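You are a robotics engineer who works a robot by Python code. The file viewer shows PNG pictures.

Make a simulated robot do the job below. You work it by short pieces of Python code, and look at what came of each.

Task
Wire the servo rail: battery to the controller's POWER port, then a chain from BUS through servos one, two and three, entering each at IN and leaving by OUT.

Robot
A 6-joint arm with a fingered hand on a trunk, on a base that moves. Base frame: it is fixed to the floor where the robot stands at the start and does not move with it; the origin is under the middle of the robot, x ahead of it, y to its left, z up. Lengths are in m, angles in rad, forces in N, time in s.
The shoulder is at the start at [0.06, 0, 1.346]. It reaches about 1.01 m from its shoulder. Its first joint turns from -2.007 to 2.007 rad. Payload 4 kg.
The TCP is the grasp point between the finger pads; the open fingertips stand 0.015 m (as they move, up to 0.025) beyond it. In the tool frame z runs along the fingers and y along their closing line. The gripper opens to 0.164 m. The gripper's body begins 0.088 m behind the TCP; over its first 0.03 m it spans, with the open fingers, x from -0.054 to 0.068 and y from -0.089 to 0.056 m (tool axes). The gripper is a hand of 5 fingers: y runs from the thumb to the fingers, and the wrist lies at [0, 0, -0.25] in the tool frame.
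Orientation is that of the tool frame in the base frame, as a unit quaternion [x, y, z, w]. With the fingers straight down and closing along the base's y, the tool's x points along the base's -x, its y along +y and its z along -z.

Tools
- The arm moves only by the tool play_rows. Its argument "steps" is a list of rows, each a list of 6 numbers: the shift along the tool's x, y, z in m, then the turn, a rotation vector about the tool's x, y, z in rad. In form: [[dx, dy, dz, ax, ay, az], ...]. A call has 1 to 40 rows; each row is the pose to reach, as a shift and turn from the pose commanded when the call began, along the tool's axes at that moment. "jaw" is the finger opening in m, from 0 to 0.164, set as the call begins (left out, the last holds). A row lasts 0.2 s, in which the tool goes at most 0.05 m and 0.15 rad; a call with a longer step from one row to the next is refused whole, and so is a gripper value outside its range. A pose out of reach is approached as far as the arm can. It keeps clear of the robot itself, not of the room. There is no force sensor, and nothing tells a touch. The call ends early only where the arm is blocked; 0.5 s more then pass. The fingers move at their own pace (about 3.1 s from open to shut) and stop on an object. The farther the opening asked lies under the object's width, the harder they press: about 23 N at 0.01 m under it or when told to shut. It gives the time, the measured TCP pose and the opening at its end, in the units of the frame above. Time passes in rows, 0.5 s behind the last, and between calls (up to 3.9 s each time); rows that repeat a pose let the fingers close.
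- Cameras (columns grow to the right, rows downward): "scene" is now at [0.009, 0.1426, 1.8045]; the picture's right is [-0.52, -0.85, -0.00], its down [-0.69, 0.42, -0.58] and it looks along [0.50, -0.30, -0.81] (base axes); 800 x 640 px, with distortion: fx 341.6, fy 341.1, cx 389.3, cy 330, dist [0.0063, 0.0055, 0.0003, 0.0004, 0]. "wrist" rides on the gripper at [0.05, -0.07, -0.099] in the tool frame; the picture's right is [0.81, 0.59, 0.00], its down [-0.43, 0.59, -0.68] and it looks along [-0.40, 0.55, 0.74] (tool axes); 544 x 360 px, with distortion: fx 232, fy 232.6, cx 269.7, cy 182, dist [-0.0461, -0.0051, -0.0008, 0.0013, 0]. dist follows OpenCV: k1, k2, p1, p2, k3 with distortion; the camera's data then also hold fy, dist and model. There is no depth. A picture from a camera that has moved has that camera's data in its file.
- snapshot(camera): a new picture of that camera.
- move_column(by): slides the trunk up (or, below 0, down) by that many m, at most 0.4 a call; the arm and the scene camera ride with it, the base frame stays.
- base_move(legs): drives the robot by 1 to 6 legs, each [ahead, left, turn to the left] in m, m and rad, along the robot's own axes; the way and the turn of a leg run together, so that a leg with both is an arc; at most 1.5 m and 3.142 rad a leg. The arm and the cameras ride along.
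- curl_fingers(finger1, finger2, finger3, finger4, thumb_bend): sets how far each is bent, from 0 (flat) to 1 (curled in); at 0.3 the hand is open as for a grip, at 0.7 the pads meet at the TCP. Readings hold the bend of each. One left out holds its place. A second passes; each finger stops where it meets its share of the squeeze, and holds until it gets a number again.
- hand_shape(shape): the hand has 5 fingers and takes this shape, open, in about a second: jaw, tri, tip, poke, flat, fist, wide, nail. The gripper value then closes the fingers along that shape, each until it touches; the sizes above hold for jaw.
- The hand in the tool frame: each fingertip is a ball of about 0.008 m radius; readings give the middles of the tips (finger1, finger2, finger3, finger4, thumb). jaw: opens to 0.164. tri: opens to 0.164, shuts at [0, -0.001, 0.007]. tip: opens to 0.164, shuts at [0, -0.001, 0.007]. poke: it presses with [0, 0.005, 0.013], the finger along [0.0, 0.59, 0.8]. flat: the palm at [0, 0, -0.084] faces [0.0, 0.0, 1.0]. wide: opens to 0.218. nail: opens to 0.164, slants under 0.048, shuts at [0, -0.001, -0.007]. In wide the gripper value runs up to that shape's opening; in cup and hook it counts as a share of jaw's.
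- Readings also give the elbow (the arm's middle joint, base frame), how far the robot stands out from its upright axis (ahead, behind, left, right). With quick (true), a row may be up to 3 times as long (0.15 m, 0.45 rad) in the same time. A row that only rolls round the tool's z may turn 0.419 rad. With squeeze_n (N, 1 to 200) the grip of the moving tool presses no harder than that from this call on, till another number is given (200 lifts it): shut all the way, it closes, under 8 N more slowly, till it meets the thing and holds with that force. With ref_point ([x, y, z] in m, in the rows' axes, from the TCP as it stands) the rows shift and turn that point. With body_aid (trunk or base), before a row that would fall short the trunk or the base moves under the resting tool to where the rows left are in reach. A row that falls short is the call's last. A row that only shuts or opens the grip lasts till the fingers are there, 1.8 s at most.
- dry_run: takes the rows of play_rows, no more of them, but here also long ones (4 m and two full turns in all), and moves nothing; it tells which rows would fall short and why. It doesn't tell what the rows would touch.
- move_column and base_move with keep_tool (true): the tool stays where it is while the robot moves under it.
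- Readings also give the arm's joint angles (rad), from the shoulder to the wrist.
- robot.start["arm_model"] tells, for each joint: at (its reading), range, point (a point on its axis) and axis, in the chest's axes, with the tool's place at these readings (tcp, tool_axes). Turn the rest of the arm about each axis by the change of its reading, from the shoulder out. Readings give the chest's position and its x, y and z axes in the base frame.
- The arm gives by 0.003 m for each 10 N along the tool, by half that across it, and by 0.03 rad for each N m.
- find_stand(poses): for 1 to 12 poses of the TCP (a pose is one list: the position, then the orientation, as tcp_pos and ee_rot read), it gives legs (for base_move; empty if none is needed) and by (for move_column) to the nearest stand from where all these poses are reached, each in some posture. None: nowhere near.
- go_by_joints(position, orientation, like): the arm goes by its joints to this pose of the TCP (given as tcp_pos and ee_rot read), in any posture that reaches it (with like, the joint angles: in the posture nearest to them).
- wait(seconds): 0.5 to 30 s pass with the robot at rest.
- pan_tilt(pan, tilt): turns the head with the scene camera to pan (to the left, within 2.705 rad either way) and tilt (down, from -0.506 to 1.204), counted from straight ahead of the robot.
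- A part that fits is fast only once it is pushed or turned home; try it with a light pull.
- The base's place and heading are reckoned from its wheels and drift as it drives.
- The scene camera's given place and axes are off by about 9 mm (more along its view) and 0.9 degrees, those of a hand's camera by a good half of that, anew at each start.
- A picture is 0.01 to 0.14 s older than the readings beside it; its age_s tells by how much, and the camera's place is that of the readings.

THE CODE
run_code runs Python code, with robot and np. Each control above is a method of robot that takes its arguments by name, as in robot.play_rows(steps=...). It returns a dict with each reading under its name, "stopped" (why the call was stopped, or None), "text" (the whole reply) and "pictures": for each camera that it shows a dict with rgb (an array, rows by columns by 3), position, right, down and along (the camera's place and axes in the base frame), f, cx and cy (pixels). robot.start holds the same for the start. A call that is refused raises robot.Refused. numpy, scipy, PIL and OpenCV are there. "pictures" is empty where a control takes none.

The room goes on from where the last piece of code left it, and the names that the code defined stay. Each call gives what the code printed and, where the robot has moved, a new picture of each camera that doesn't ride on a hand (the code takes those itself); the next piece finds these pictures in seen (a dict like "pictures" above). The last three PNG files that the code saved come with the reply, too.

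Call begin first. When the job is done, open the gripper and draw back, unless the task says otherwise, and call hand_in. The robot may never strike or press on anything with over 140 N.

Request:
begin()

```text
The code runs in /workdir/runs/start0.
time_s: 0.0
tcp_pos: [0.2534, -0.405, 1.1757]
ee_rot: [-0.001, 1.0, 0.0, 0.001]
gripper_width: 0.1639
shape: jaw
bend: [0.3, 0.3, 0.3, 0.3, 0.3]
fingertips: [[0.0851, -0.0286, 0.0071], [0.0523, 0.0732, 0.0065], [-0.0531, 0.0728, 0.0063], [-0.0847, -0.028, 0.0062], [0.0, -0.09, 0.0073]]
joint angles: [1.126, 0.26, 0.0, 2.07, 0.0, 0.812, -2.695]
elbow: [0.1141, -0.114, 1.6735]
trunk travel left (down, up): [-0.874, 0.116]
robot x, y, heading: [0.0029, -0.0042, 0.002]
stands out: [0.35, 0.308, 0.308, 0.504]
chest position: [0.0001, -0.0001, 1.3457]
chest axes: [[1.0, 0.0, -0.0003], [0.0, 1.0, 0.0005], [0.0003, -0.0005, 1.0]]
head pan, tilt: [-0.55, 0.949]
at 0 s; pictures: scene
```

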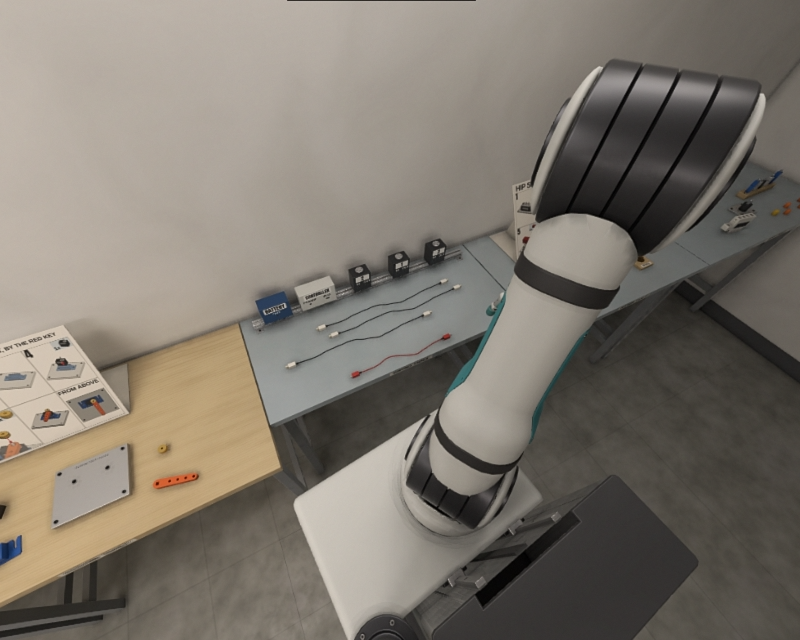

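```python
import pprint
for k,v in robot.start.items():
    if k not in ('pictures',):
        print(k, ':', v)
p=robot.start['pictures']['scene']
print({k:v for k,v in p.items() if k!='rgb'})
from PIL import Image
im=Image.fromarray(p['rgb']).crop((230,210,510,410)).resize((1400,1000),Image.LANCZOS); im.save('a.png')
s=robot.snapshot(camera='wrist')
print(s.keys())
w=s['pictures']['wrist']
print({k:v for k,v in w.items() if k!='rgb'})
Image.fromarray(w['rgb']).resize((1088,720),Image.LANCZOS).save('b.png')
print([m for m in dir(robot) if not m.startswith('_')])
```

```text
stopped : None
text : time_s: 0.0
tcp_pos: [0.2534, -0.405, 1.1757]
ee_rot: [-0.001, 1.0, 0.0, 0.001]
gripper_width: 0.1639
shape: jaw
bend: [0.3, 0.3, 0.3, 0.3, 0.3]
fingertips: [[0.0851, -0.0286, 0.0071], [0.0523, 0.0732, 0.0065], [-0.0531, 0.0728, 0.0063], [-0.0847, -0.028, 0.0062], [0.0, -0.09, 0.0073]]
joint angles: [1.126, 0.26, 0.0, 2.07, 0.0, 0.812, -2.695]
elbow: [0.1141, -0.114, 1.6735]
trunk travel left (down, up): [-0.874, 0.116]
robot x, y, heading: [0.0029, -0.0042, 0.002]
stands out: [0.35, 0.308, 0.308, 0.504]
chest position: [0.0001, -0.0001, 1.3457]
chest axes: [[1.0, 0.0, -0.0003], [0.0, 1.0, 0.0005], [0.0003, -0.0005, 1.0]]
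head pan, tilt: [-0.55, 0.949]
time_s : 0.0
tcp_pos : [0.2534, -0.405, 1.1757]
ee_rot : [-0.001, 1.0, 0.0, 0.001]
gripper_width : 0.1639
shape : jaw
bend : [0.3, 0.3, 0.3, 0.3, 0.3]
fingertips : [[0.0851, -0.0286, 0.0071], [0.0523, 0.0732, 0.0065], [-0.0531, 0.0728, 0.0063], [-0.0847, -0.028, 0.0062], [0.0, -0.09, 0.0073]]
joint angles : [1.126, 0.26, 0.0, 2.07, 0.0, 0.812, -2.695]
elbow : [0.1141, -0.114, 1.6735]
trunk travel left (down, up) : [-0.874, 0.116]
robot x, y, heading : [0.0029, -0.0042, 0.002]
stands out : [0.35, 0.308, 0.308, 0.504]
chest position : [0.0001, -0.0001, 1.3457]
chest axes : [[1.0, 0.0, -0.0003], [0.0, 1.0, 0.0005], [0.0003, -0.0005, 1.0]]
head pan, tilt : [-0.55, 0.949]
arm_model : {'at': [1.12486, 0.25988, 0.0, 2.07066, -0.00017, 0.81105, -2.69566], 'range': [[-1.95477, 1.95477], [-0.31416, 2.70526], [0.0, 0.0], [0.03491, 2.56563], [-2.86234, 2.86234], [-1.41372, 1.41372], [-3.00197, 3.00197]], 'point': [[0.0596, 0.0007, -0.0997], [0.0596, 0.0007, 0.0003], [0.0713, -0.0238, 0.1026], [0.1148, -0.1148, 0.3313], [0.1668, -0.2237, 0.2706], [0.2528, -0.4036, 0.0814], [0.2528, -0.4037, 0.0114]], 'axis': [[0.0003, -0.0005, -1.0], [0.9022, 0.4312, 0.0001], [0.0, 0.0, 0.0], [0.9022, 0.4312, 0.0001], [0.3129, -0.6545, -0.6883], [0.9022, 0.4313, 0.0], [0.0003, -0.0006, -1.0]], 'slides': [False, False, False, False, False, False, False], 'tcp': [0.2529, -0.4038, -0.1686], 'tool_axes': [[-1.0, 0.0, -0.0003], [0.0, 1.0, -0.0006], [0.0003, -0.0006, -1.0]]}
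{'position': array([0.009 , 0.1426, 1.8045]), 'right': array([-5.222e-01, -8.528e-01, -3.000e-04]), 'down': array([-0.6932,  0.4246, -0.5824]), 'along': array([ 0.4968, -0.3039, -0.8129]), 'f': 341.6, 'cx': 389.3, 'cy': 330.0, 'fy': 341.1, 'dist': array([0.0063, 0.0055, 0.0003, 0.0004, 0.    ]), 'model': 'radial', 'age_s': 0.063}
dict_keys(['stopped', 'text', 'taken', 'pictures'])
{'position': array([ 0.2032, -0.4758,  1.2745]), 'right': array([-8.091e-01,  5.877e-01,  8.000e-04]), 'down': array([0.4325, 0.5946, 0.6778]), 'along': array([ 0.3978,  0.5488, -0.7353]), 'f': 232.0, 'cx': 269.7, 'cy': 182.0, 'fy': 232.6, 'dist': array([-0.0461, -0.0051, -0.0008,  0.0013,  0.    ]), 'model': 'radial', 'age_s': 0.09}
['Refused', 'start']
at 0 s; pictures: a.png, b.png
```

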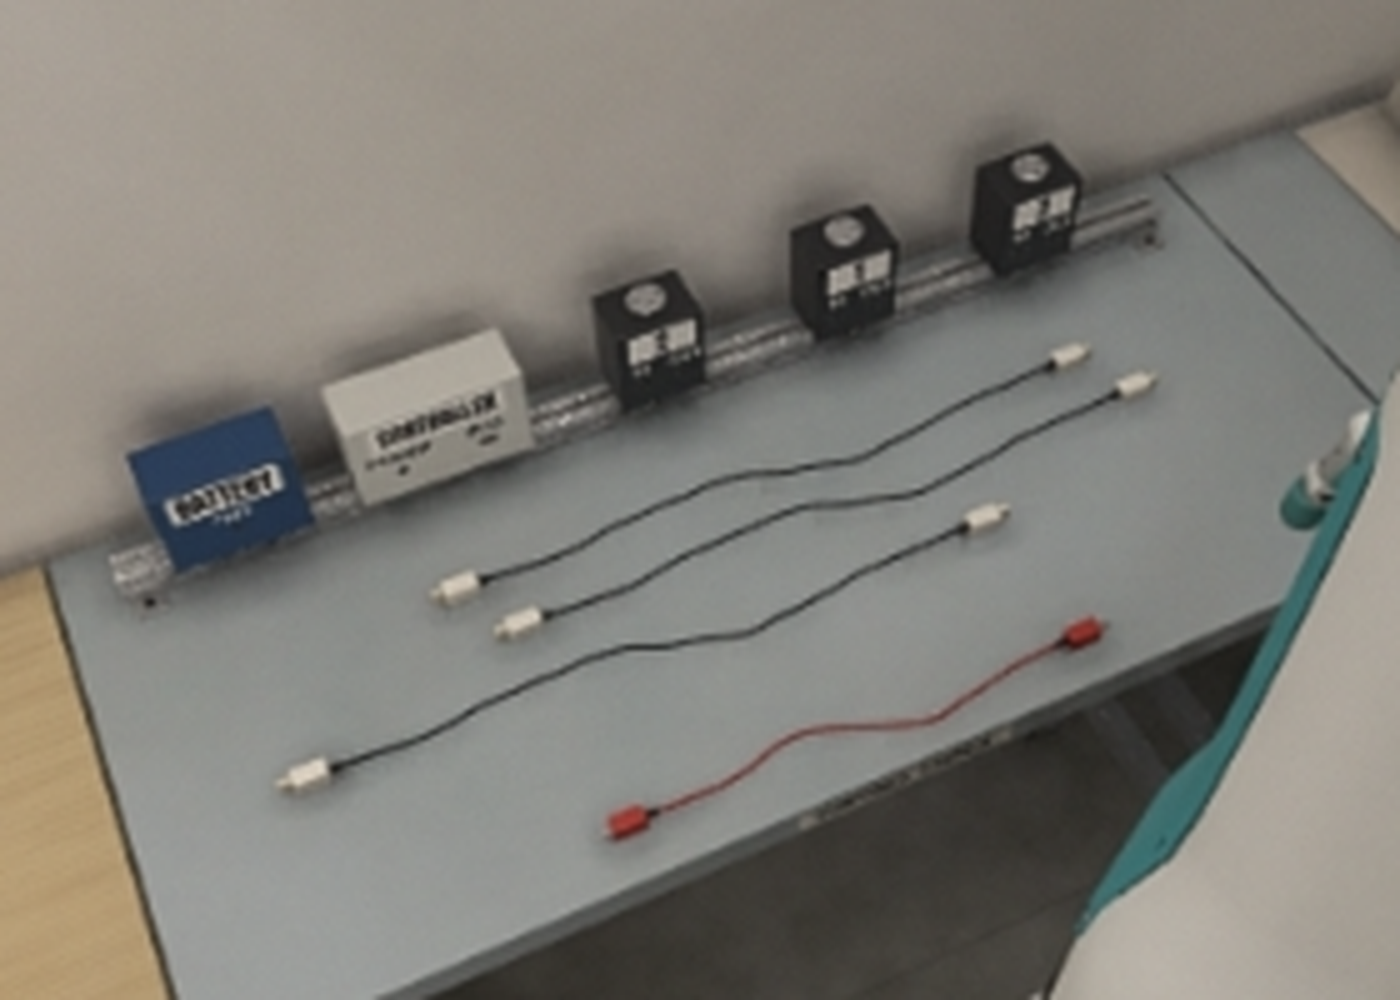

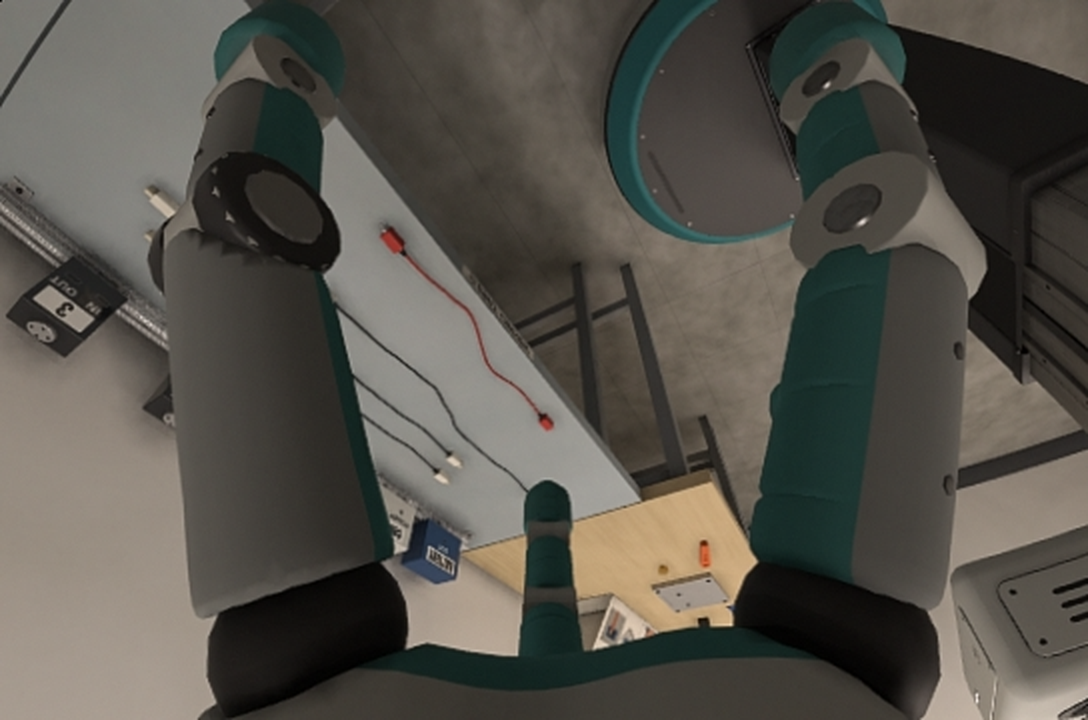

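```python
import cv2, time
from scipy.spatial.transform import Rotation as Rot
from PIL import Image, ImageDraw
np.set_printoptions(precision=4, suppress=True, linewidth=160)
def Kof(p): return np.array([[p['f'],0,p['cx']],[0,p.get('fy',p['f']),p['cy']],[0,0,1.]])
def Rof(p):
    M=np.array([p['right'],p['down'],p['along']],float).T
    u,s,vt=np.linalg.svd(M); return u@vt
def ray(p,uv):
    n=cv2.undistortPoints(np.array([[uv]],float),Kof(p),np.array(p['dist'],float))[0,0]
    d=Rof(p)@np.array([n[0],n[1],1.]); return np.array(p['position'],float), d/np.linalg.norm(d)
def proj(p,X):
    X=np.atleast_2d(np.array(X,float)); Xc=(X-p['position'])@Rof(p)
    uv,_=cv2.projectPoints(Xc,np.zeros(3),np.zeros(3),Kof(p),np.array(p['dist'],float)); return uv[:,0].squeeze()
def onz(p,uv,z,ax=2):
    o,d=ray(p,uv); return o+d*(z-o[ax])/d[ax]
def tri(obs):
    A=np.zeros((3,3));b=np.zeros(3)
    for p,uv in obs:
        o,d=ray(p,uv); M=np.eye(3)-np.outer(d,d); A+=M; b+=M@o
    X=np.linalg.solve(A,b)
    return X,[np.round(proj(p,X)-np.array(uv),1) for p,uv in obs]
def crop(p,box,scale,name,grid=0,gamma=1.0):
    a=p['rgb'] if isinstance(p,dict) else p
    if gamma!=1.0: a=(255*(a/255.)**gamma).astype(np.uint8)
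    im=Image.fromarray(a).crop(box); im=im.resize((int(im.width*scale),int(im.height*scale)),Image.BICUBIC)
    if grid:
        d=ImageDraw.Draw(im)
        for x in range((box[0]//grid+1)*grid,box[2],grid):
            X=(x-box[0]+.5)*scale; d.line([(X,0),(X,8)],fill=(255,255,0)); d.text((X+2,8),str(x),fill=(255,255,0))
        for y in range((box[1]//grid+1)*grid,box[3],grid):
            Y=(y-box[1]+.5)*scale; d.line([(0,Y),(8,Y)],fill=(255,255,0)); d.text((10,Y-5),str(y),fill=(255,255,0))
    if name: im.save(name)
    return im
S0=robot.start['pictures']['scene']; W0=w
def c(u,v): return (230+u/5-.5,210+v/5-.5)
print(tri([(S0,c(628,822)),(W0,(273,211))]))
print(tri([(S0,c(1083,632)),(W0,(196,120))]))
print(tri([(S0,c(462,587)),(W0,(220,238))]))
print(tri([(S0,c(524,622)),(W0,(227,229))]))
print(tri([(S0,c(1030,165)),(W0,(20,165))]))
```

```text
(array([ 0.5125, -0.0376,  0.8242]), [array([0.4, 1.1]), array([-1. ,  0.8])])
(array([ 0.4764, -0.3774,  0.8236]), [array([0.7, 1.7]), array([-2.4,  1.8])])
(array([ 0.7437, -0.0262,  0.8217]), [array([0.1, 0.7]), array([-0.6,  0.5])])
(array([ 0.6907, -0.0497,  0.8217]), [array([0.3, 1.3]), array([-1.1,  0.9])])
(array([ 0.8186, -0.5643,  0.9085]), [array([-0.4,  1.4]), array([-2.9,  0.8])])
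at 0 s; pictures: none, as the robot has not moved
```

```python
for n,uv in dict(redL=(628,822),redR=(1083,632),aL=(462,587),aR=(1068,355),bL=(524,622),bR=(1134,385),cL=(310,774),cR=(986,517),edge1=(380,995),edge2=(1280,605),backL=(50,565),backR=(1165,175),railL=(150,601),railR=(1150,240)).items():
    print(n,onz(S0,c(*uv),0.823))
for n,uv in dict(s1=(645,298),s2=(843,231),s3=(1030,165)).items():
    print(n,onz(S0,c(*uv),0.9085))
```

```text
redL [ 0.5174 -0.0386  0.823 ]
redR [ 0.4837 -0.3801  0.823 ]
aL [ 0.7457 -0.027   0.823 ]
aR [ 0.7031 -0.5308  0.823 ]
bL [ 0.6952 -0.0511  0.823 ]
bR [ 0.6505 -0.5553  0.823 ]
cL [0.6585 0.1233 0.823 ]
cR [ 0.6031 -0.3816  0.823 ]
edge1 [0.4915 0.1455 0.823 ]
edge2 [ 0.4298 -0.5126  0.823 ]
backL [0.918  0.2167 0.823 ]
backR [ 0.831  -0.7297  0.823 ]
railL [0.8497 0.1662 0.823 ]
railR [ 0.7735 -0.668   0.823 ]
s1 [ 0.8529 -0.2401  0.9085]
s2 [ 0.8374 -0.4038  0.9085]
s3 [ 0.8245 -0.5704  0.9085]
at 0 s; pictures: none, as the robot has not moved
```

```python
r=robot.base_move(legs=[[0.04,-0.17,0],[0,0,-0.093]])
print(r['text'])
r=robot.hand_shape(shape='nail')
print(r['text'])
r=robot.pan_tilt(pan=-0.1,tilt=0.95)
def snap(cam='wrist'):
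    return robot.snapshot(camera=cam)['pictures'][cam]
w=snap(); crop(w,(0,0,544,360),2,'b.png')
```

```text
time_s: 2.2
tcp_pos: [0.2554, -0.5963, 1.1758]
ee_rot: [0.046, 0.999, 0.001, 0.0]
gripper_width: 0.1639
shape: jaw
bend: [0.3, 0.3, 0.3, 0.3, 0.3]
fingertips: [[0.0851, -0.0286, 0.0071], [0.0523, 0.0732, 0.0065], [-0.0531, 0.0728, 0.0063], [-0.0847, -0.028, 0.0062], [0.0, -0.09, 0.0073]]
joint angles: [1.126, 0.26, 0.0, 2.07, 0.0, 0.813, -2.697]
elbow: [0.1432, -0.2974, 1.6734]
trunk travel left (down, up): [-0.874, 0.116]
robot x, y, heading: [0.0411, -0.1675, -0.094]
stands out: [0.35, 0.34, 0.316, 0.504]
chest position: [0.0407, -0.1708, 1.3459]
chest axes: [[0.9958, -0.0916, -0.0003], [0.0916, 0.9958, 0.0003], [0.0003, -0.0004, 1.0]]
head pan, tilt: [-0.55, 0.949]
time_s: 3.1
tcp_pos: [0.2555, -0.5963, 1.1757]
ee_rot: [0.046, 0.999, 0.001, 0.0]
gripper_width: 0.1639
shape: nail
bend: [0.0, 0.3, 0.3, 0.0, 0.21]
fingertips: [[0.1122, -0.0359, -0.0094], [0.0523, 0.0732, 0.0065], [-0.0531, 0.0728, 0.0063], [-0.1123, -0.0362, -0.011], [0.0, -0.09, 0.0073]]
joint angles: [1.126, 0.26, 0.0, 2.07, 0.0, 0.813, -2.697]
elbow: [0.1432, -0.2974, 1.6734]
trunk travel left (down, up): [-0.874, 0.116]
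robot x, y, heading: [0.0411, -0.1674, -0.092]
stands out: [0.379, 0.34, 0.316, 0.505]
chest position: [0.0407, -0.171, 1.3459]
chest axes: [[0.9958, -0.0912, -0.0003], [0.0912, 0.9958, 0.0005], [0.0003, -0.0006, 1.0]]
head pan, tilt: [-0.55, 0.949]
at 4 s; pictures: scene, b.png
```

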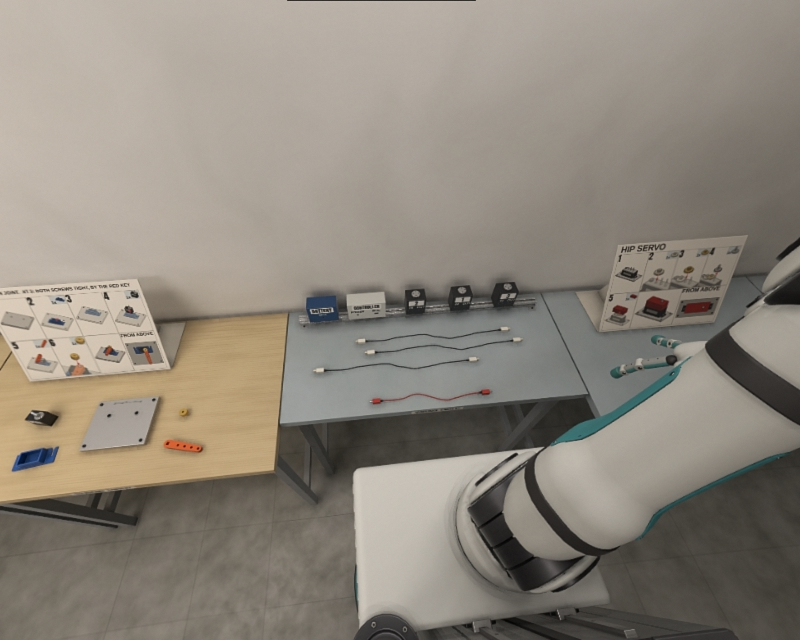

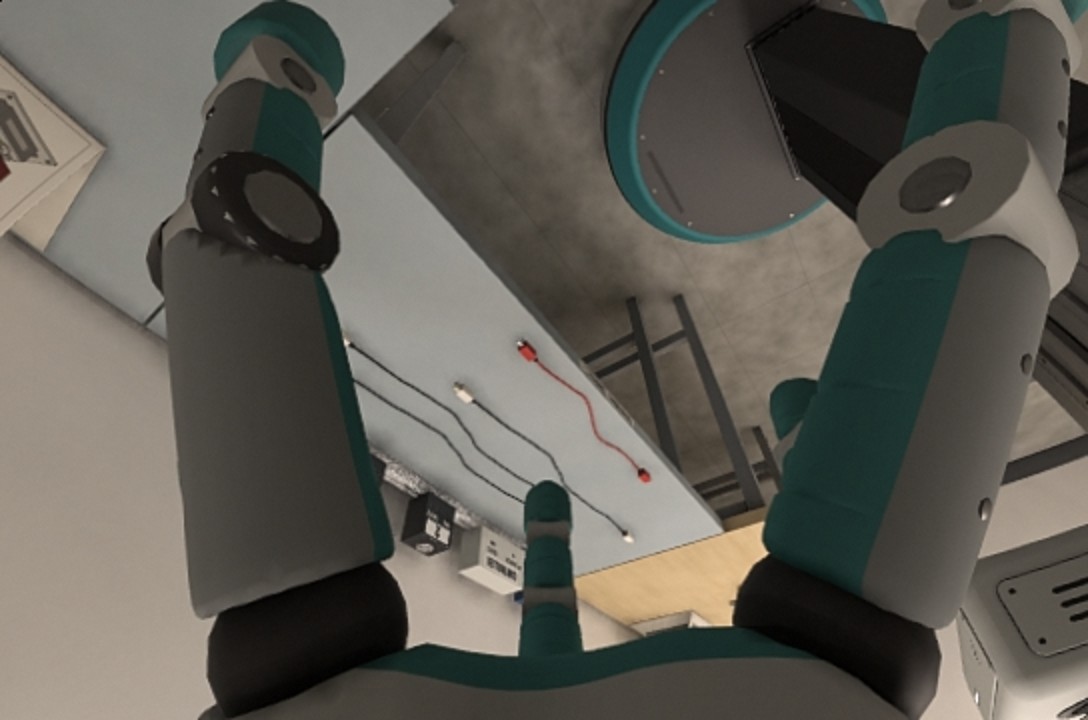

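```python
class St: pass
C=St(); C.r=r; C.p=np.array(r['tcp_pos'],float); C.R=Rot.from_quat(r['ee_rot'])
def meas(r=None):
    r=r or C.r
    return np.array(r['tcp_pos'],float), Rot.from_quat(r['ee_rot'])
def sync():
    C.p,C.R=meas()
def rows_to(path,step=0.03,astep=0.1):
    rows=[]; p0,R0=C.p,C.R
    for p1,R1 in path:
        p1=np.array(p1,float); dv=(R0.inv()*R1).as_rotvec()
        n=max(1,int(np.ceil(max(np.linalg.norm(p1-p0)/step,np.linalg.norm(dv)/astep))))
        for i in range(1,n+1):
            rows.append((p0+(p1-p0)*i/n, R0*Rot.from_rotvec(dv*i/n)))
        p0,R0=p1,R1
    return rows
def rel(rows):
    return [list(map(float,np.r_[C.R.inv().apply(p-C.p),(C.R.inv()*R).as_rotvec()])) for p,R in rows]
def play(rows,**kw):
    while rows:
        ch=rows[:40]; rows=rows[40:]
        r=robot.play_rows(steps=rel(ch),**kw); C.r=r
        pm,Rm=meas()
        if r['stopped'] or np.linalg.norm(pm-ch[-1][0])>0.012:
            print('STOPPED/SHORT',r['stopped'],pm-ch[-1][0]); print(r['text'][:600]); sync(); return False
        C.p,C.R=ch[-1]
    return True
def go(p=None,R=None,step=0.03,astep=0.1,hold=0,**kw):
    p=C.p if p is None else np.array(p,float); R=C.R if R is None else R
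    rows=rows_to([(p,R)],step,astep); rows+= [rows[-1]]*hold
    return play(rows,**kw)
def dry(path):
    r=robot.dry_run(steps=rel(path)); print(r['text'])
def jaw(wd,hold=3,**kw):
    return play([(C.p,C.R)]*hold,jaw=wd,**kw)
def stat():
    pm,Rm=meas(); print('t',C.r['time_s'],'tcp',pm,'err mm',(pm-C.p)*1e3,'rot err',(Rm*C.R.inv()).as_rotvec(),'w',C.r['gripper_width'],'q',C.r['joint angles'])
ims=[]
for wd in (0.06,0.04,0.028,0.016,0.0):
    jaw(wd,hold=6); print(wd,C.r['gripper_width'],C.r['fingertips'],C.r['bend'])
    ims.append(snap()['rgb'])
Image.fromarray(np.vstack([np.hstack(ims[:2]),np.hstack(ims[3:5])])).save('a.png')
stat()
```

```text
0.06 0.0597 [[0.1116, -0.0362, -0.0108], [0.0221, 0.0307, -0.0011], [-0.0222, 0.0312, 0.0003], [-0.1121, -0.0366, -0.0114], [0.0001, -0.0374, -0.0016]] [0.0, 0.57, 0.57, 0.0, 0.49]
0.04 0.0396 [[0.1117, -0.0356, -0.0101], [0.0169, 0.0226, -0.0072], [-0.0163, 0.0227, -0.0074], [-0.1118, -0.0364, -0.0097], [0.0001, -0.0282, -0.0078]] [0.0, 0.65, 0.65, 0.0, 0.55]
0.028 0.0278 [[0.1131, -0.0365, -0.011], [0.0136, 0.0181, -0.0074], [-0.013, 0.0181, -0.0065], [-0.1128, -0.0369, -0.0105], [0.0004, -0.0221, -0.0062]] [0.0, 0.69, 0.69, 0.0, 0.57]
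0.016 0.0158 [[0.1116, -0.0357, -0.0098], [0.009, 0.0133, -0.0087], [-0.0095, 0.0126, -0.0082], [-0.1124, -0.0364, -0.0107], [-0.0004, -0.0163, -0.0073]] [0.0, 0.72, 0.72, 0.0, 0.6]
0.0 0.0 [[0.1, -0.0326, -0.0002], [0.0058, 0.005, -0.0069], [-0.0055, 0.0038, -0.0071], [-0.0918, -0.0299, 0.0043], [0.0003, -0.0047, -0.0081]] [0.17, 0.75, 0.75, 0.25, 0.89]
t 16.9 tcp [ 0.2551 -0.5958  1.1761] err mm [-0.4  0.6  0.4] rot err [0. 0. 0.] w 0.0 q [1.126, 0.258, 0.0, 2.072, 0.0, 0.813, -2.697]
at 17 s; pictures: scene, a.png
```

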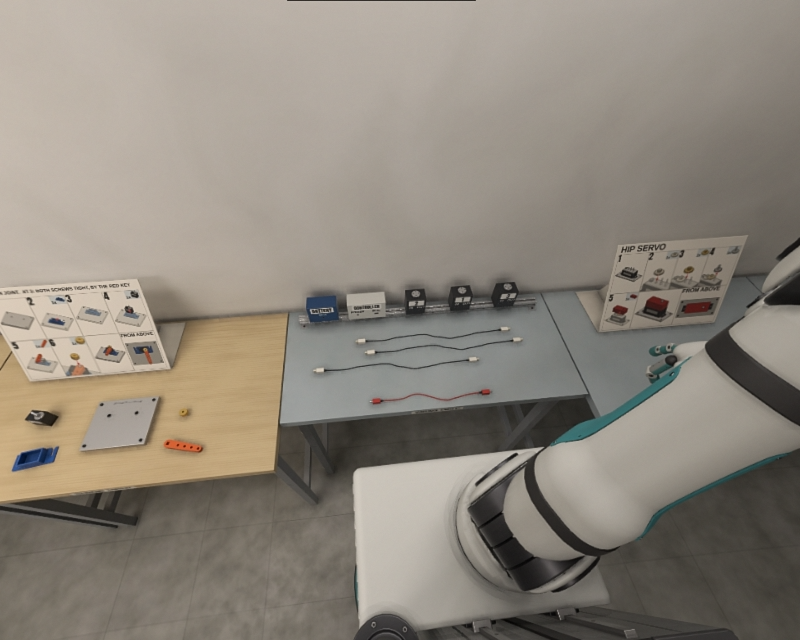

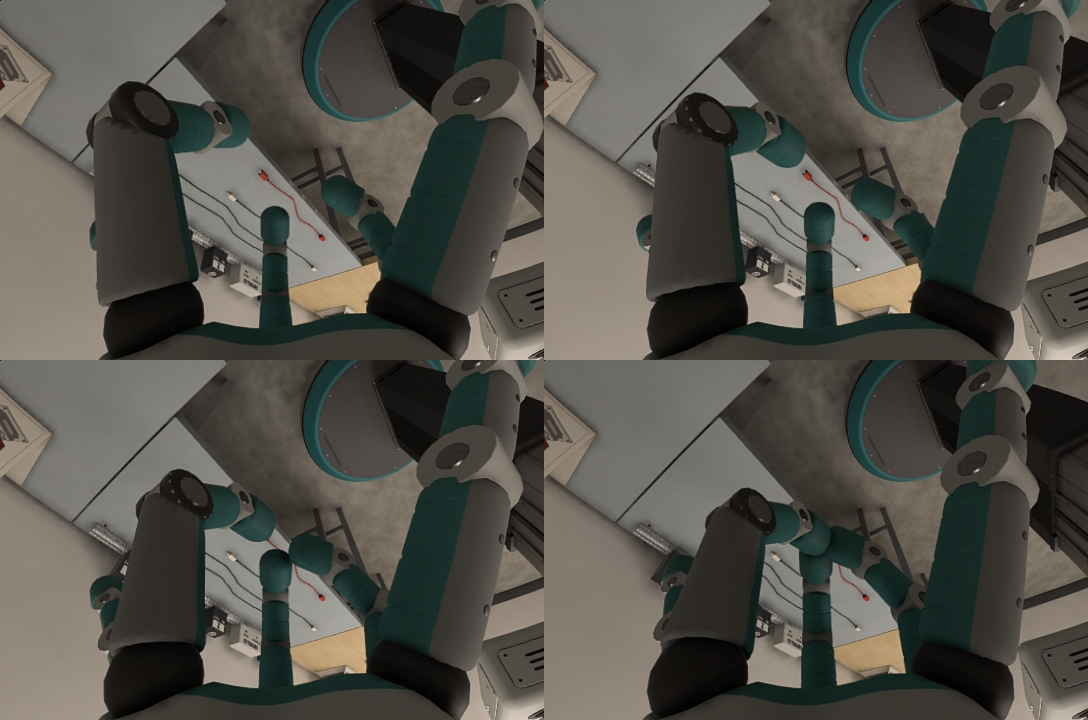

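```python
r=robot.hand_shape(shape='wide'); C.r=r
r=robot.base_move(legs=[[0.09,0,0]]); C.r=r; sync(); print(r['text'])
PSI=-0.093
RB=Rot.from_euler('z',PSI)
def B(u,v,z): return RB.apply([u,v,z])
def toB(X): return RB.inv().apply(X)
RD=Rot.from_quat([0,1,0,0])
def ori(yaw=0,tilt=0,tdir=0):
    # yaw: about vertical (deg); tilt: fingers lean towards heading tdir (deg, bench frame)
    ax=Rot.from_euler('z',tdir,degrees=True).apply([0,-1,0])
    return RB*Rot.from_rotvec(ax*np.radians(tilt))*Rot.from_euler('z',yaw,degrees=True)*RD
print(ori(-54,20).apply([-0.40,0.55,0.74]), ori(-54,20).apply([0,0,1]))
dry([(B(0.6,-0.16,1.1),ori(-54,0)),(B(0.68,-0.16,0.97),ori(-54,20))])
```

```text
time_s: 19.5
tcp_pos: [0.3454, -0.6042, 1.1763]
ee_rot: [0.046, 0.999, 0.001, -0.001]
gripper_width: 0.2173
shape: wide
bend: [0.0, 0.0, 0.0, 0.09, 0.0]
fingertips: [[0.1128, -0.0363, -0.0103], [0.0696, 0.0966, -0.0104], [-0.0697, 0.0949, -0.0113], [-0.1103, -0.0351, -0.0096], [-0.0007, -0.1165, -0.013]]
joint angles: [1.126, 0.258, 0.0, 2.072, 0.0, 0.813, -2.697]
elbow: [0.233, -0.3014, 1.6769]
trunk travel left (down, up): [-0.873, 0.117]
robot x, y, heading: [0.134, -0.1813, -0.088]
stands out: [0.377, 0.333, 0.317, 0.532]
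chest position: [0.1306, -0.1792, 1.3442]
chest axes: [[0.9959, -0.0905, -0.0008], [0.0905, 0.9959, 0.0005], [0.0007, -0.0006, 1.0]]
head pan, tilt: [-0.099, 0.948]
[ 0.8883 -0.0832 -0.4628] [ 0.3405 -0.0318 -0.9397]
every row is in reach
fingertips at the last pose, as now bent (base frame): [[0.575, -0.144, 0.947], [0.702, -0.112, 0.992], [0.767, -0.231, 1.02], [0.681, -0.334, 0.992], [0.562, -0.282, 0.95]]
at 19 s; pictures: scene
```

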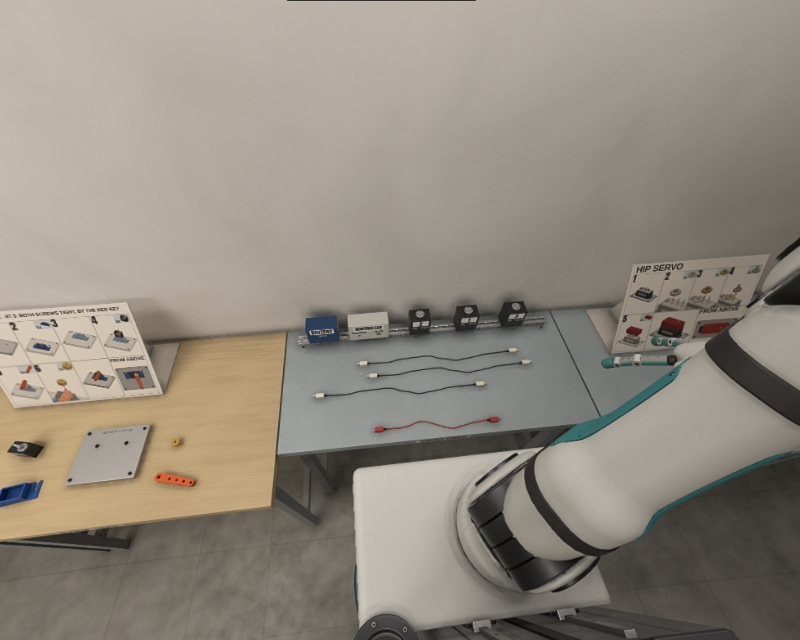

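```python
S1=seen['scene']
go(B(0.58,-0.16,1.12),ori(-54,0),step=0.04,astep=0.14); stat()
go(B(0.70,-0.16,0.95),ori(-54,20),hold=2); stat()
V={}
V['s1a']=snap()
def up(p,name,scale=2,gamma=1.0):
    crop(p,(0,0,544,360),scale,None,gamma=gamma).rotate(180).save(name)
up(V['s1a'],'a.png')
```

```text
t 23.0 tcp [ 0.5617 -0.2105  1.1196] err mm [-0.935   2.6709 -0.4   ] rot err [-0.0047 -0.0042 -0.0001] w 0.2173 q [-0.016, 0.211, 0.0, 2.334, -0.003, 0.593, -0.606]
t 25.1 tcp [ 0.6807 -0.2256  0.9481] err mm [-1.4165 -1.2852 -1.9   ] rot err [-0.004   0.003  -0.0016] w 0.2173 q [-0.009, 0.78, 0.0, 2.128, 0.065, -0.115, -0.681]
at 25 s; pictures: scene, a.png
```

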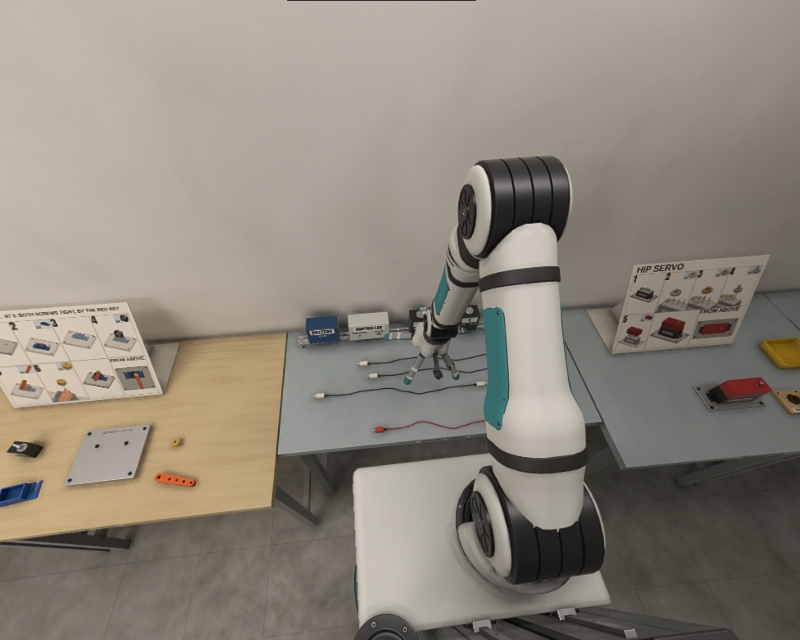

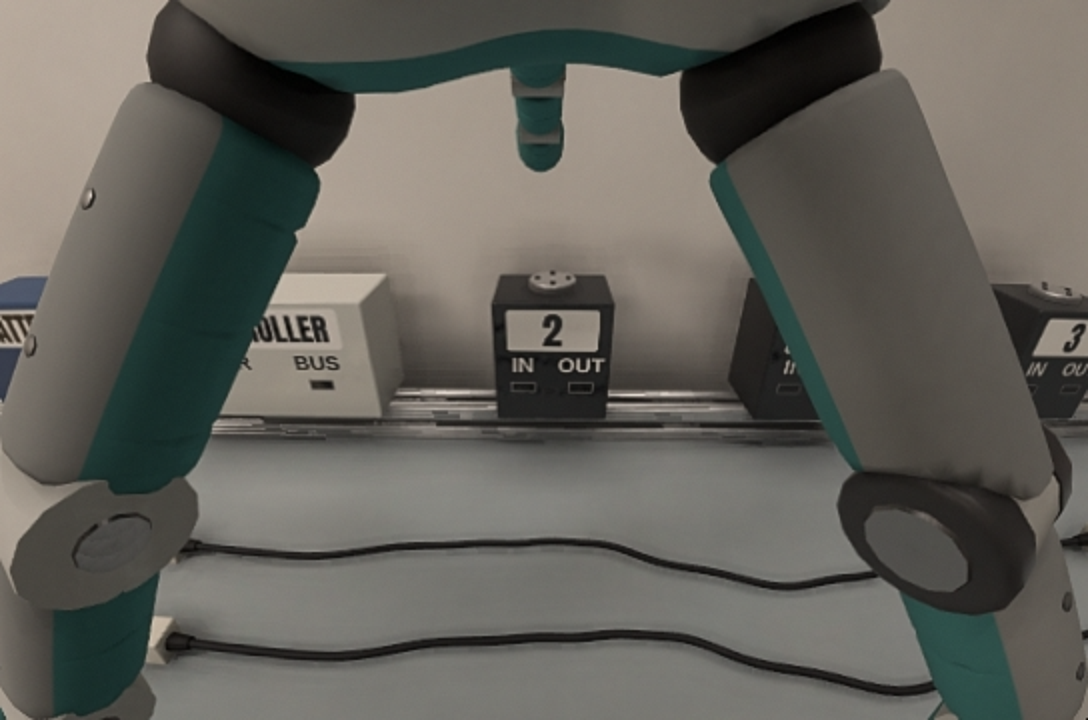

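```python
r=robot.move_column(by=-0.2,keep_tool=True); C.r=r; print(r['text']); sync()
for name,v in [('bat',0.16),('ctl',0.02),('s2',-0.16),('s1',-0.325),('s3',-0.49)]:
    go(B(0.745,v,0.925),ori(-54,20),hold=3); stat()
    V[name]=snap()
def mosaic(ps,name,box=(150,40,400,300),scale=2.4,cols=3,gamma=0.8):
    ims=[np.array(crop(p,box,scale,None,gamma=gamma).rotate(180)) for p in ps]
    while len(ims)%cols: ims.append(np.zeros_like(ims[0]))
    Image.fromarray(np.vstack([np.hstack(ims[i:i+cols]) for i in range(0,len(ims),cols)])).save(name)
mosaic([V[k] for k in ('bat','ctl','s2','s1','s3')],'a.png')
```

```text
time_s: 26.6
tcp_pos: [0.6807, -0.2256, 0.9484]
ee_rot: [0.488, 0.856, 0.069, 0.158]
gripper_width: 0.2173
shape: wide
bend: [0.0, 0.0, 0.0, 0.09, 0.0]
fingertips: [[0.1128, -0.0363, -0.0103], [0.0696, 0.0966, -0.0104], [-0.0697, 0.0949, -0.0113], [-0.1103, -0.0351, -0.0096], [-0.0007, -0.1165, -0.013]]
joint angles: [-0.009, 0.63, 0.0, 2.182, 0.354, -0.019, -0.972]
elbow: [0.4267, -0.2041, 1.5561]
out of reach, approached as far as the arm can: row 1
trunk travel left (down, up): [-0.82, 0.17]
robot x, y, heading: [0.134, -0.1813, -0.088]
stands out: [0.672, 0.333, 0.317, 0.314]
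chest position: [0.1307, -0.1772, 1.2935]
chest axes: [[0.9959, -0.0905, -0.0015], [0.0905, 0.9959, -0.0009], [0.0016, 0.0007, 1.0]]
head pan, tilt: [-0.099, 0.949]
t 29.9 tcp [0.7555 0.0921 0.926 ] err mm [-1.1391  1.9766  1.    ] rot err [-0.0057  0.004  -0.0019] w 0.2173 q [-0.623, 0.913, 0.0, 1.648, 2.529, -0.358, -2.59]
t 31.6 tcp [ 0.7433 -0.0471  0.926 ] err mm [-0.3379  2.1716  1.    ] rot err [0.001  0.0044 0.0011] w 0.2173 q [-0.386, 0.799, 0.0, 1.899, 2.32, -0.173, -2.588]
t 33.7 tcp [ 0.7272 -0.2276  0.9256] err mm [0.278  0.8937 0.6   ] rot err [-0.0022 -0.0099 -0.0003] w 0.2173 q [-0.009, 0.752, 0.0, 2.026, 2.197, -0.005, -2.815]
t 36.4 tcp [ 0.7127 -0.3941  0.9262] err mm [ 1.1009 -1.3193  1.2   ] rot err [-0.0045 -0.0134  0.0012] w 0.2173 q [0.344, 0.787, 0.0, 1.936, 1.016, 0.14, -1.962]
t 38.5 tcp [ 0.6946 -0.5562  0.9254] err mm [-1.6762  0.8677  0.4   ] rot err [-0.0045 -0.0134  0.0012] w 0.2173 q [0.628, 0.909, 0.0, 1.662, 0.668, 0.34, -1.864]
at 39 s; pictures: scene, a.png
```

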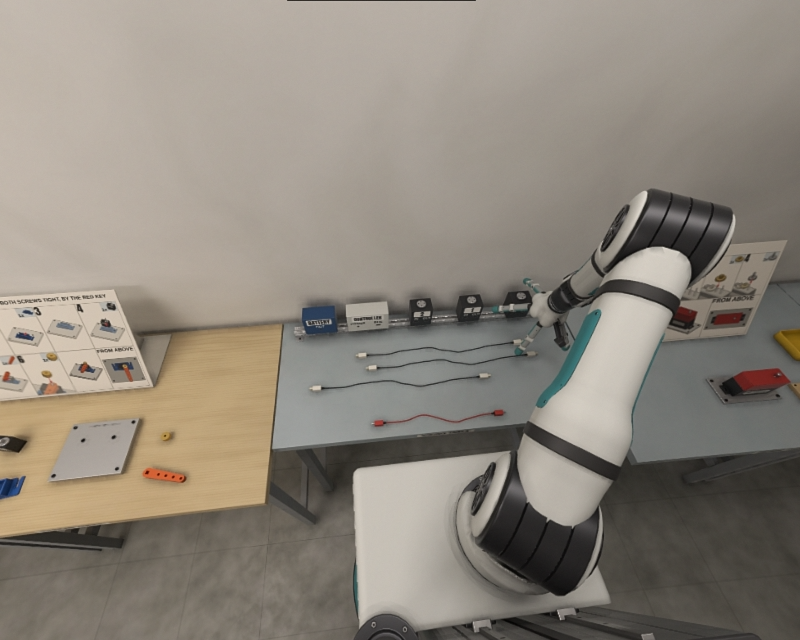

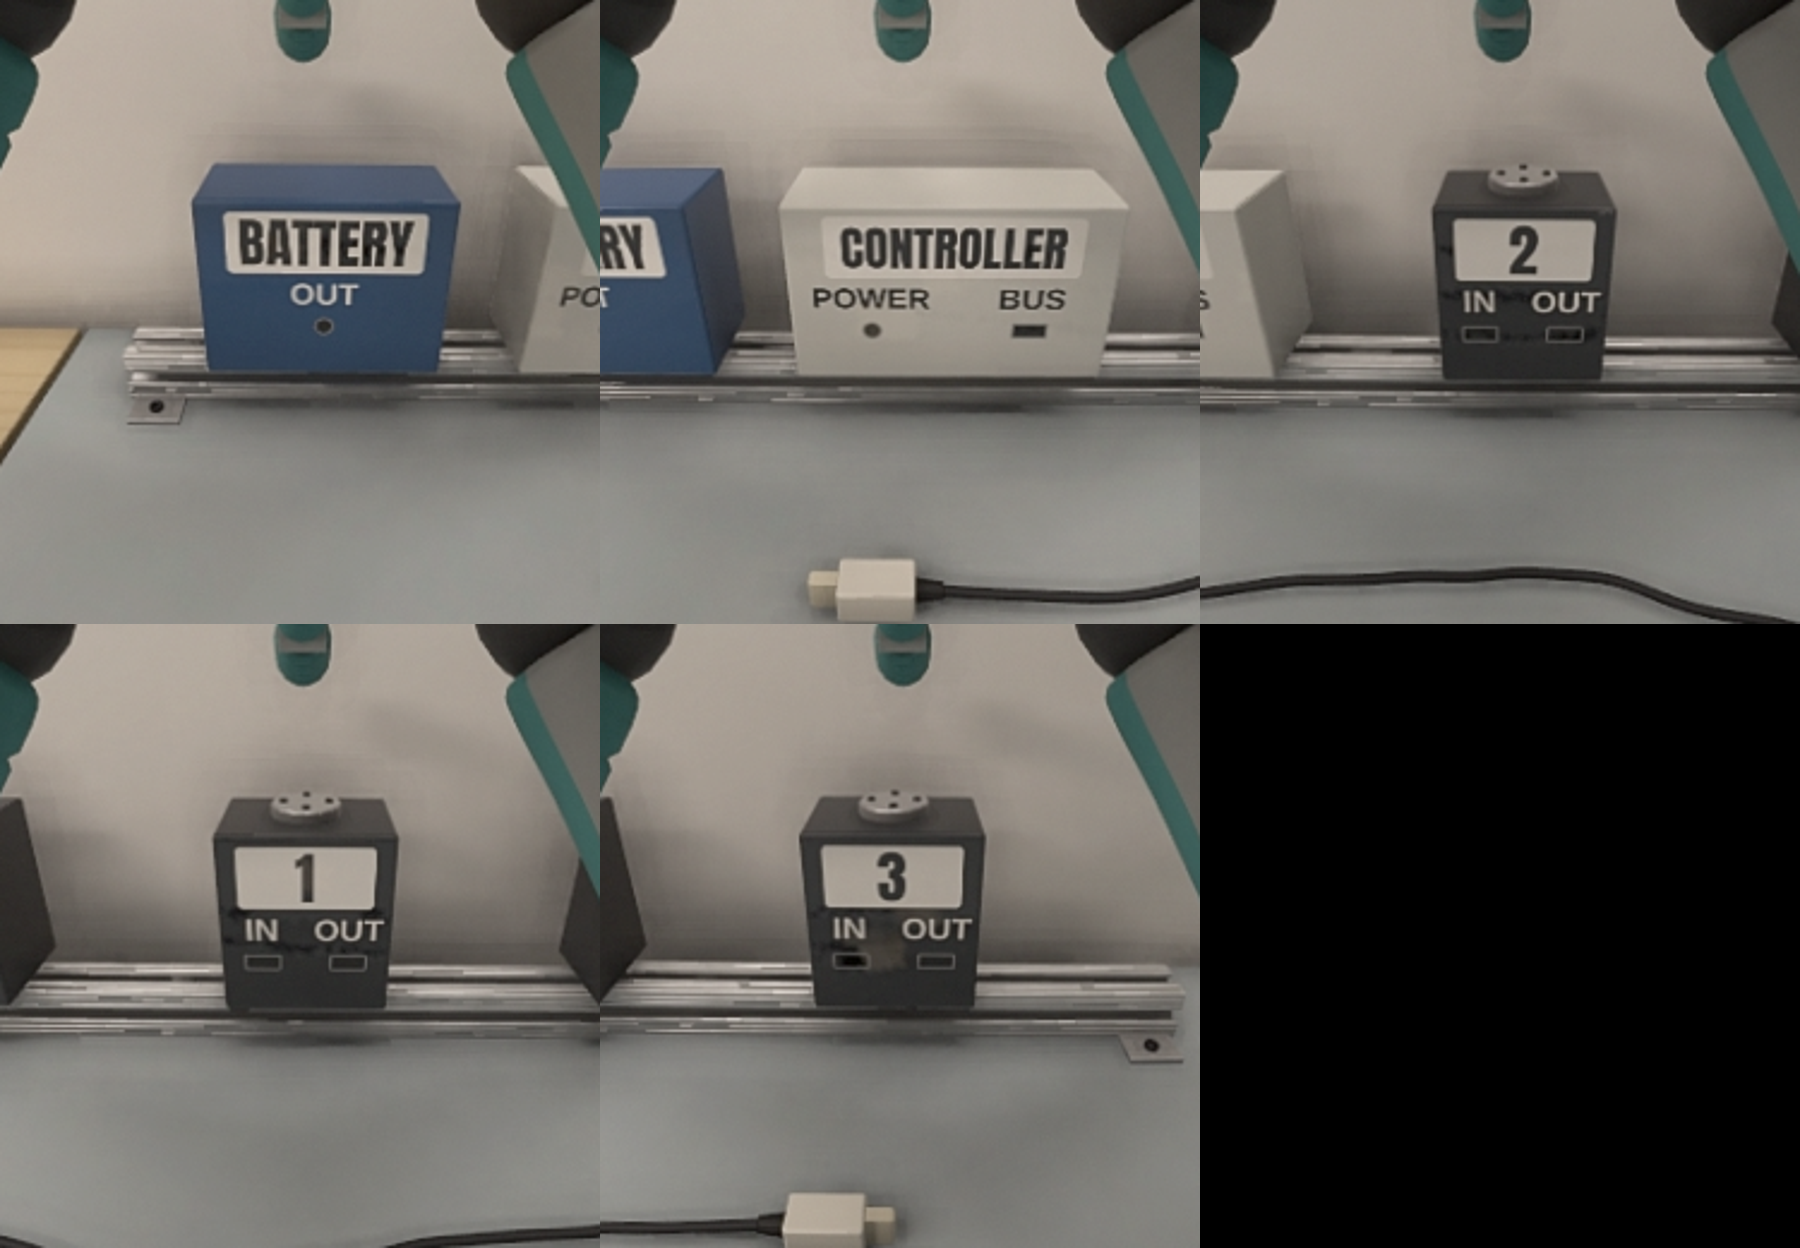

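```python
go(B(0.66,-0.45,1.08),ori(-54,0),hold=1); stat()
r=robot.move_column(by=-0.13,keep_tool=True); C.r=r; print(r['text'])
stat()
```

```text
t 40.5 tcp [ 0.6136 -0.508   1.0787] err mm [-1.7582  1.3469 -1.3   ] rot err [ 0.0022 -0.0082  0.0017] w 0.2173 q [0.565, 0.524, 0.0, 1.806, 0.009, 0.806, -1.199]
time_s: 43.0
tcp_pos: [0.6138, -0.5063, 1.0789]
ee_rot: [0.494, 0.869, 0.003, 0.003]
gripper_width: 0.2173
shape: wide
bend: [0.0, 0.0, 0.0, 0.09, 0.0]
fingertips: [[0.1128, -0.0363, -0.0103], [0.0696, 0.0966, -0.0104], [-0.0697, 0.0949, -0.0113], [-0.1103, -0.0351, -0.0096], [-0.0007, -0.1165, -0.013]]
joint angles: [0.565, 0.342, 0.0, 1.716, 0.007, 1.077, -1.196]
elbow: [0.3135, -0.2733, 1.4825]
trunk travel left (down, up): [-0.691, 0.299]
robot x, y, heading: [0.134, -0.1813, -0.088]
stands out: [0.641, 0.333, 0.317, 0.407]
chest position: [0.1307, -0.1781, 1.166]
chest axes: [[0.9959, -0.0905, -0.0012], [0.0905, 0.9959, 0.0001], [0.0012, -0.0002, 1.0]]
head pan, tilt: [-0.099, 0.948]
t 43.0 tcp [ 0.6138 -0.5063  1.0789] err mm [-1.5582  3.0469 -1.1   ] rot err [ 0.0022 -0.0082  0.0017] w 0.2173 q [0.565, 0.342, 0.0, 1.716, 0.007, 1.077, -1.196]
at 43 s; pictures: scene
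```

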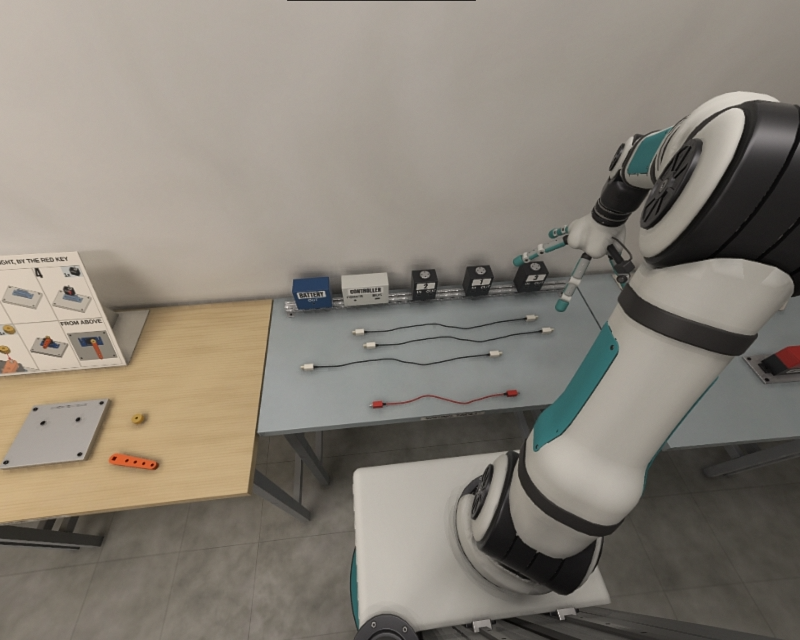

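```python
def view():
    p=snap(); pm,Rm=meas(); p['pm']=pm; p['Rm']=Rm; p['pc']=C.p.copy(); p['Rc']=C.R; p['tips']=np.array(C.r['fingertips']); return p
CAL=[]
def aim(T,R,d): return np.array(T)-d*R.apply([-0.40,0.55,0.74])
T=B(0.845,0.02,0.87)
go(B(0.66,-0.1,1.0),ori(-54,0),step=0.04)
for yaw,tilt,d in [(-20,0,0.17),(-54,0,0.15),(-90,0,0.18),(-100,10,0.2),(-54,12,0.24),(-15,10,0.2)]:
    R=ori(yaw,tilt); p=aim(T,R,d); print(toB(p))
    go(p,R,hold=4,astep=0.14); stat(); CAL.append(view())
T=B(0.73,0.03,0.82)
for yaw,tilt,d in [(0,0,0.12),(-54,0,0.11),(-110,0,0.11),(-150,-10,0.12)]:
    R=ori(yaw,tilt); p=aim(T,R,d); print(toB(p))
    go(p,R,hold=4,astep=0.14); stat(); CAL.append(view())
mosaic(CAL[:6],'a.png',box=(90,0,450,300),scale=1.7)
mosaic(CAL[6:],'b.png',box=(90,0,450,300),scale=2,cols=2)
```

```text
[ 0.7491 -0.0446  0.9958]
t 47.7 tcp [ 0.7413 -0.1115  0.9956] err mm [-0.4426  2.4791 -0.2   ] rot err [-0.0022 -0.0098 -0.0018] w 0.2173 q [-0.22, 0.504, 0.0, 1.702, -0.005, 0.927, -0.993]
[0.743 0.02  0.981]
t 49.6 tcp [ 0.7411 -0.0454  0.9798] err mm [-0.5401  3.6363 -1.2   ] rot err [-0.0015 -0.0107 -0.0028] w 0.2173 q [-0.333, 0.553, 0.0, 1.667, -0.005, 0.909, -0.288]
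[0.746  0.092  1.0032]
t 51.5 tcp [0.7494 0.0254 1.003 ] err mm [-1.9199  3.0756 -0.2   ] rot err [-0.0007 -0.0141  0.0011] w 0.2173 q [-0.449, 0.592, 0.0, 1.541, -0.009, 0.993, 0.454]
[0.7263 0.1179 0.9994]
t 52.8 tcp [0.7309 0.0527 0.9985] err mm [-3.2068  2.7719 -0.8527] rot err [-0.0061 -0.0147 -0.0022] w 0.2173 q [-0.541, 0.496, 0.0, 1.721, -0.145, 0.768, 0.817]
[0.6484 0.0201 1.0098]
t 54.9 tcp [ 0.6471 -0.0373  1.0058] err mm [-0.3864  2.9253 -3.9842] rot err [-0.0048 -0.0082 -0.0002] w 0.2173 q [-0.449, 0.206, 0.0, 2.129, -0.171, 0.616, -0.047]
[ 0.7152 -0.0655  0.9974]
t 56.8 tcp [ 0.7041 -0.13    0.9962] err mm [-1.8849  1.6773 -1.1893] rot err [-0.0026 -0.0101  0.0012] w 0.2173 q [-0.213, 0.319, 0.0, 1.997, -0.066, 0.644, -1.044]
[ 0.682  -0.036   0.9088]
t 58.5 tcp [ 0.6763 -0.0967  0.9086] err mm [ 0.5904  2.479  -0.2   ] rot err [-0.0045 -0.0098  0.003 ] w 0.2173 q [-0.267, 0.52, 0.0, 1.951, -0.009, 0.66, -1.295]
[0.6552 0.03   0.9014]
t 60.8 tcp [ 0.655  -0.0273  0.9001] err mm [-0.1499  3.6391 -1.3   ] rot err [-0.0025 -0.0124 -0.0001] w 0.2173 q [-0.414, 0.531, 0.0, 1.967, -0.009, 0.63, -0.206]
[0.6882 0.092  0.9014]
t 63.1 tcp [0.694  0.0305 0.9012] err mm [ 0.2292  2.7692 -0.2   ] rot err [-0.0046 -0.0077  0.0056] w 0.2173 q [-0.492, 0.641, 0.0, 1.761, -0.01, 0.73, 0.845]
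[0.7539 0.1112 0.906 ]
t 65.6 tcp [0.7536 0.0472 0.9058] err mm [-7.324   6.5305 -0.1629] rot err [ 0.0079 -0.0144  0.0654] w 0.2174 q [-0.445, 0.876, 0.0, 1.33, 0.08, 1.084, 1.388]
at 66 s; pictures: scene, a.png, b.png
```

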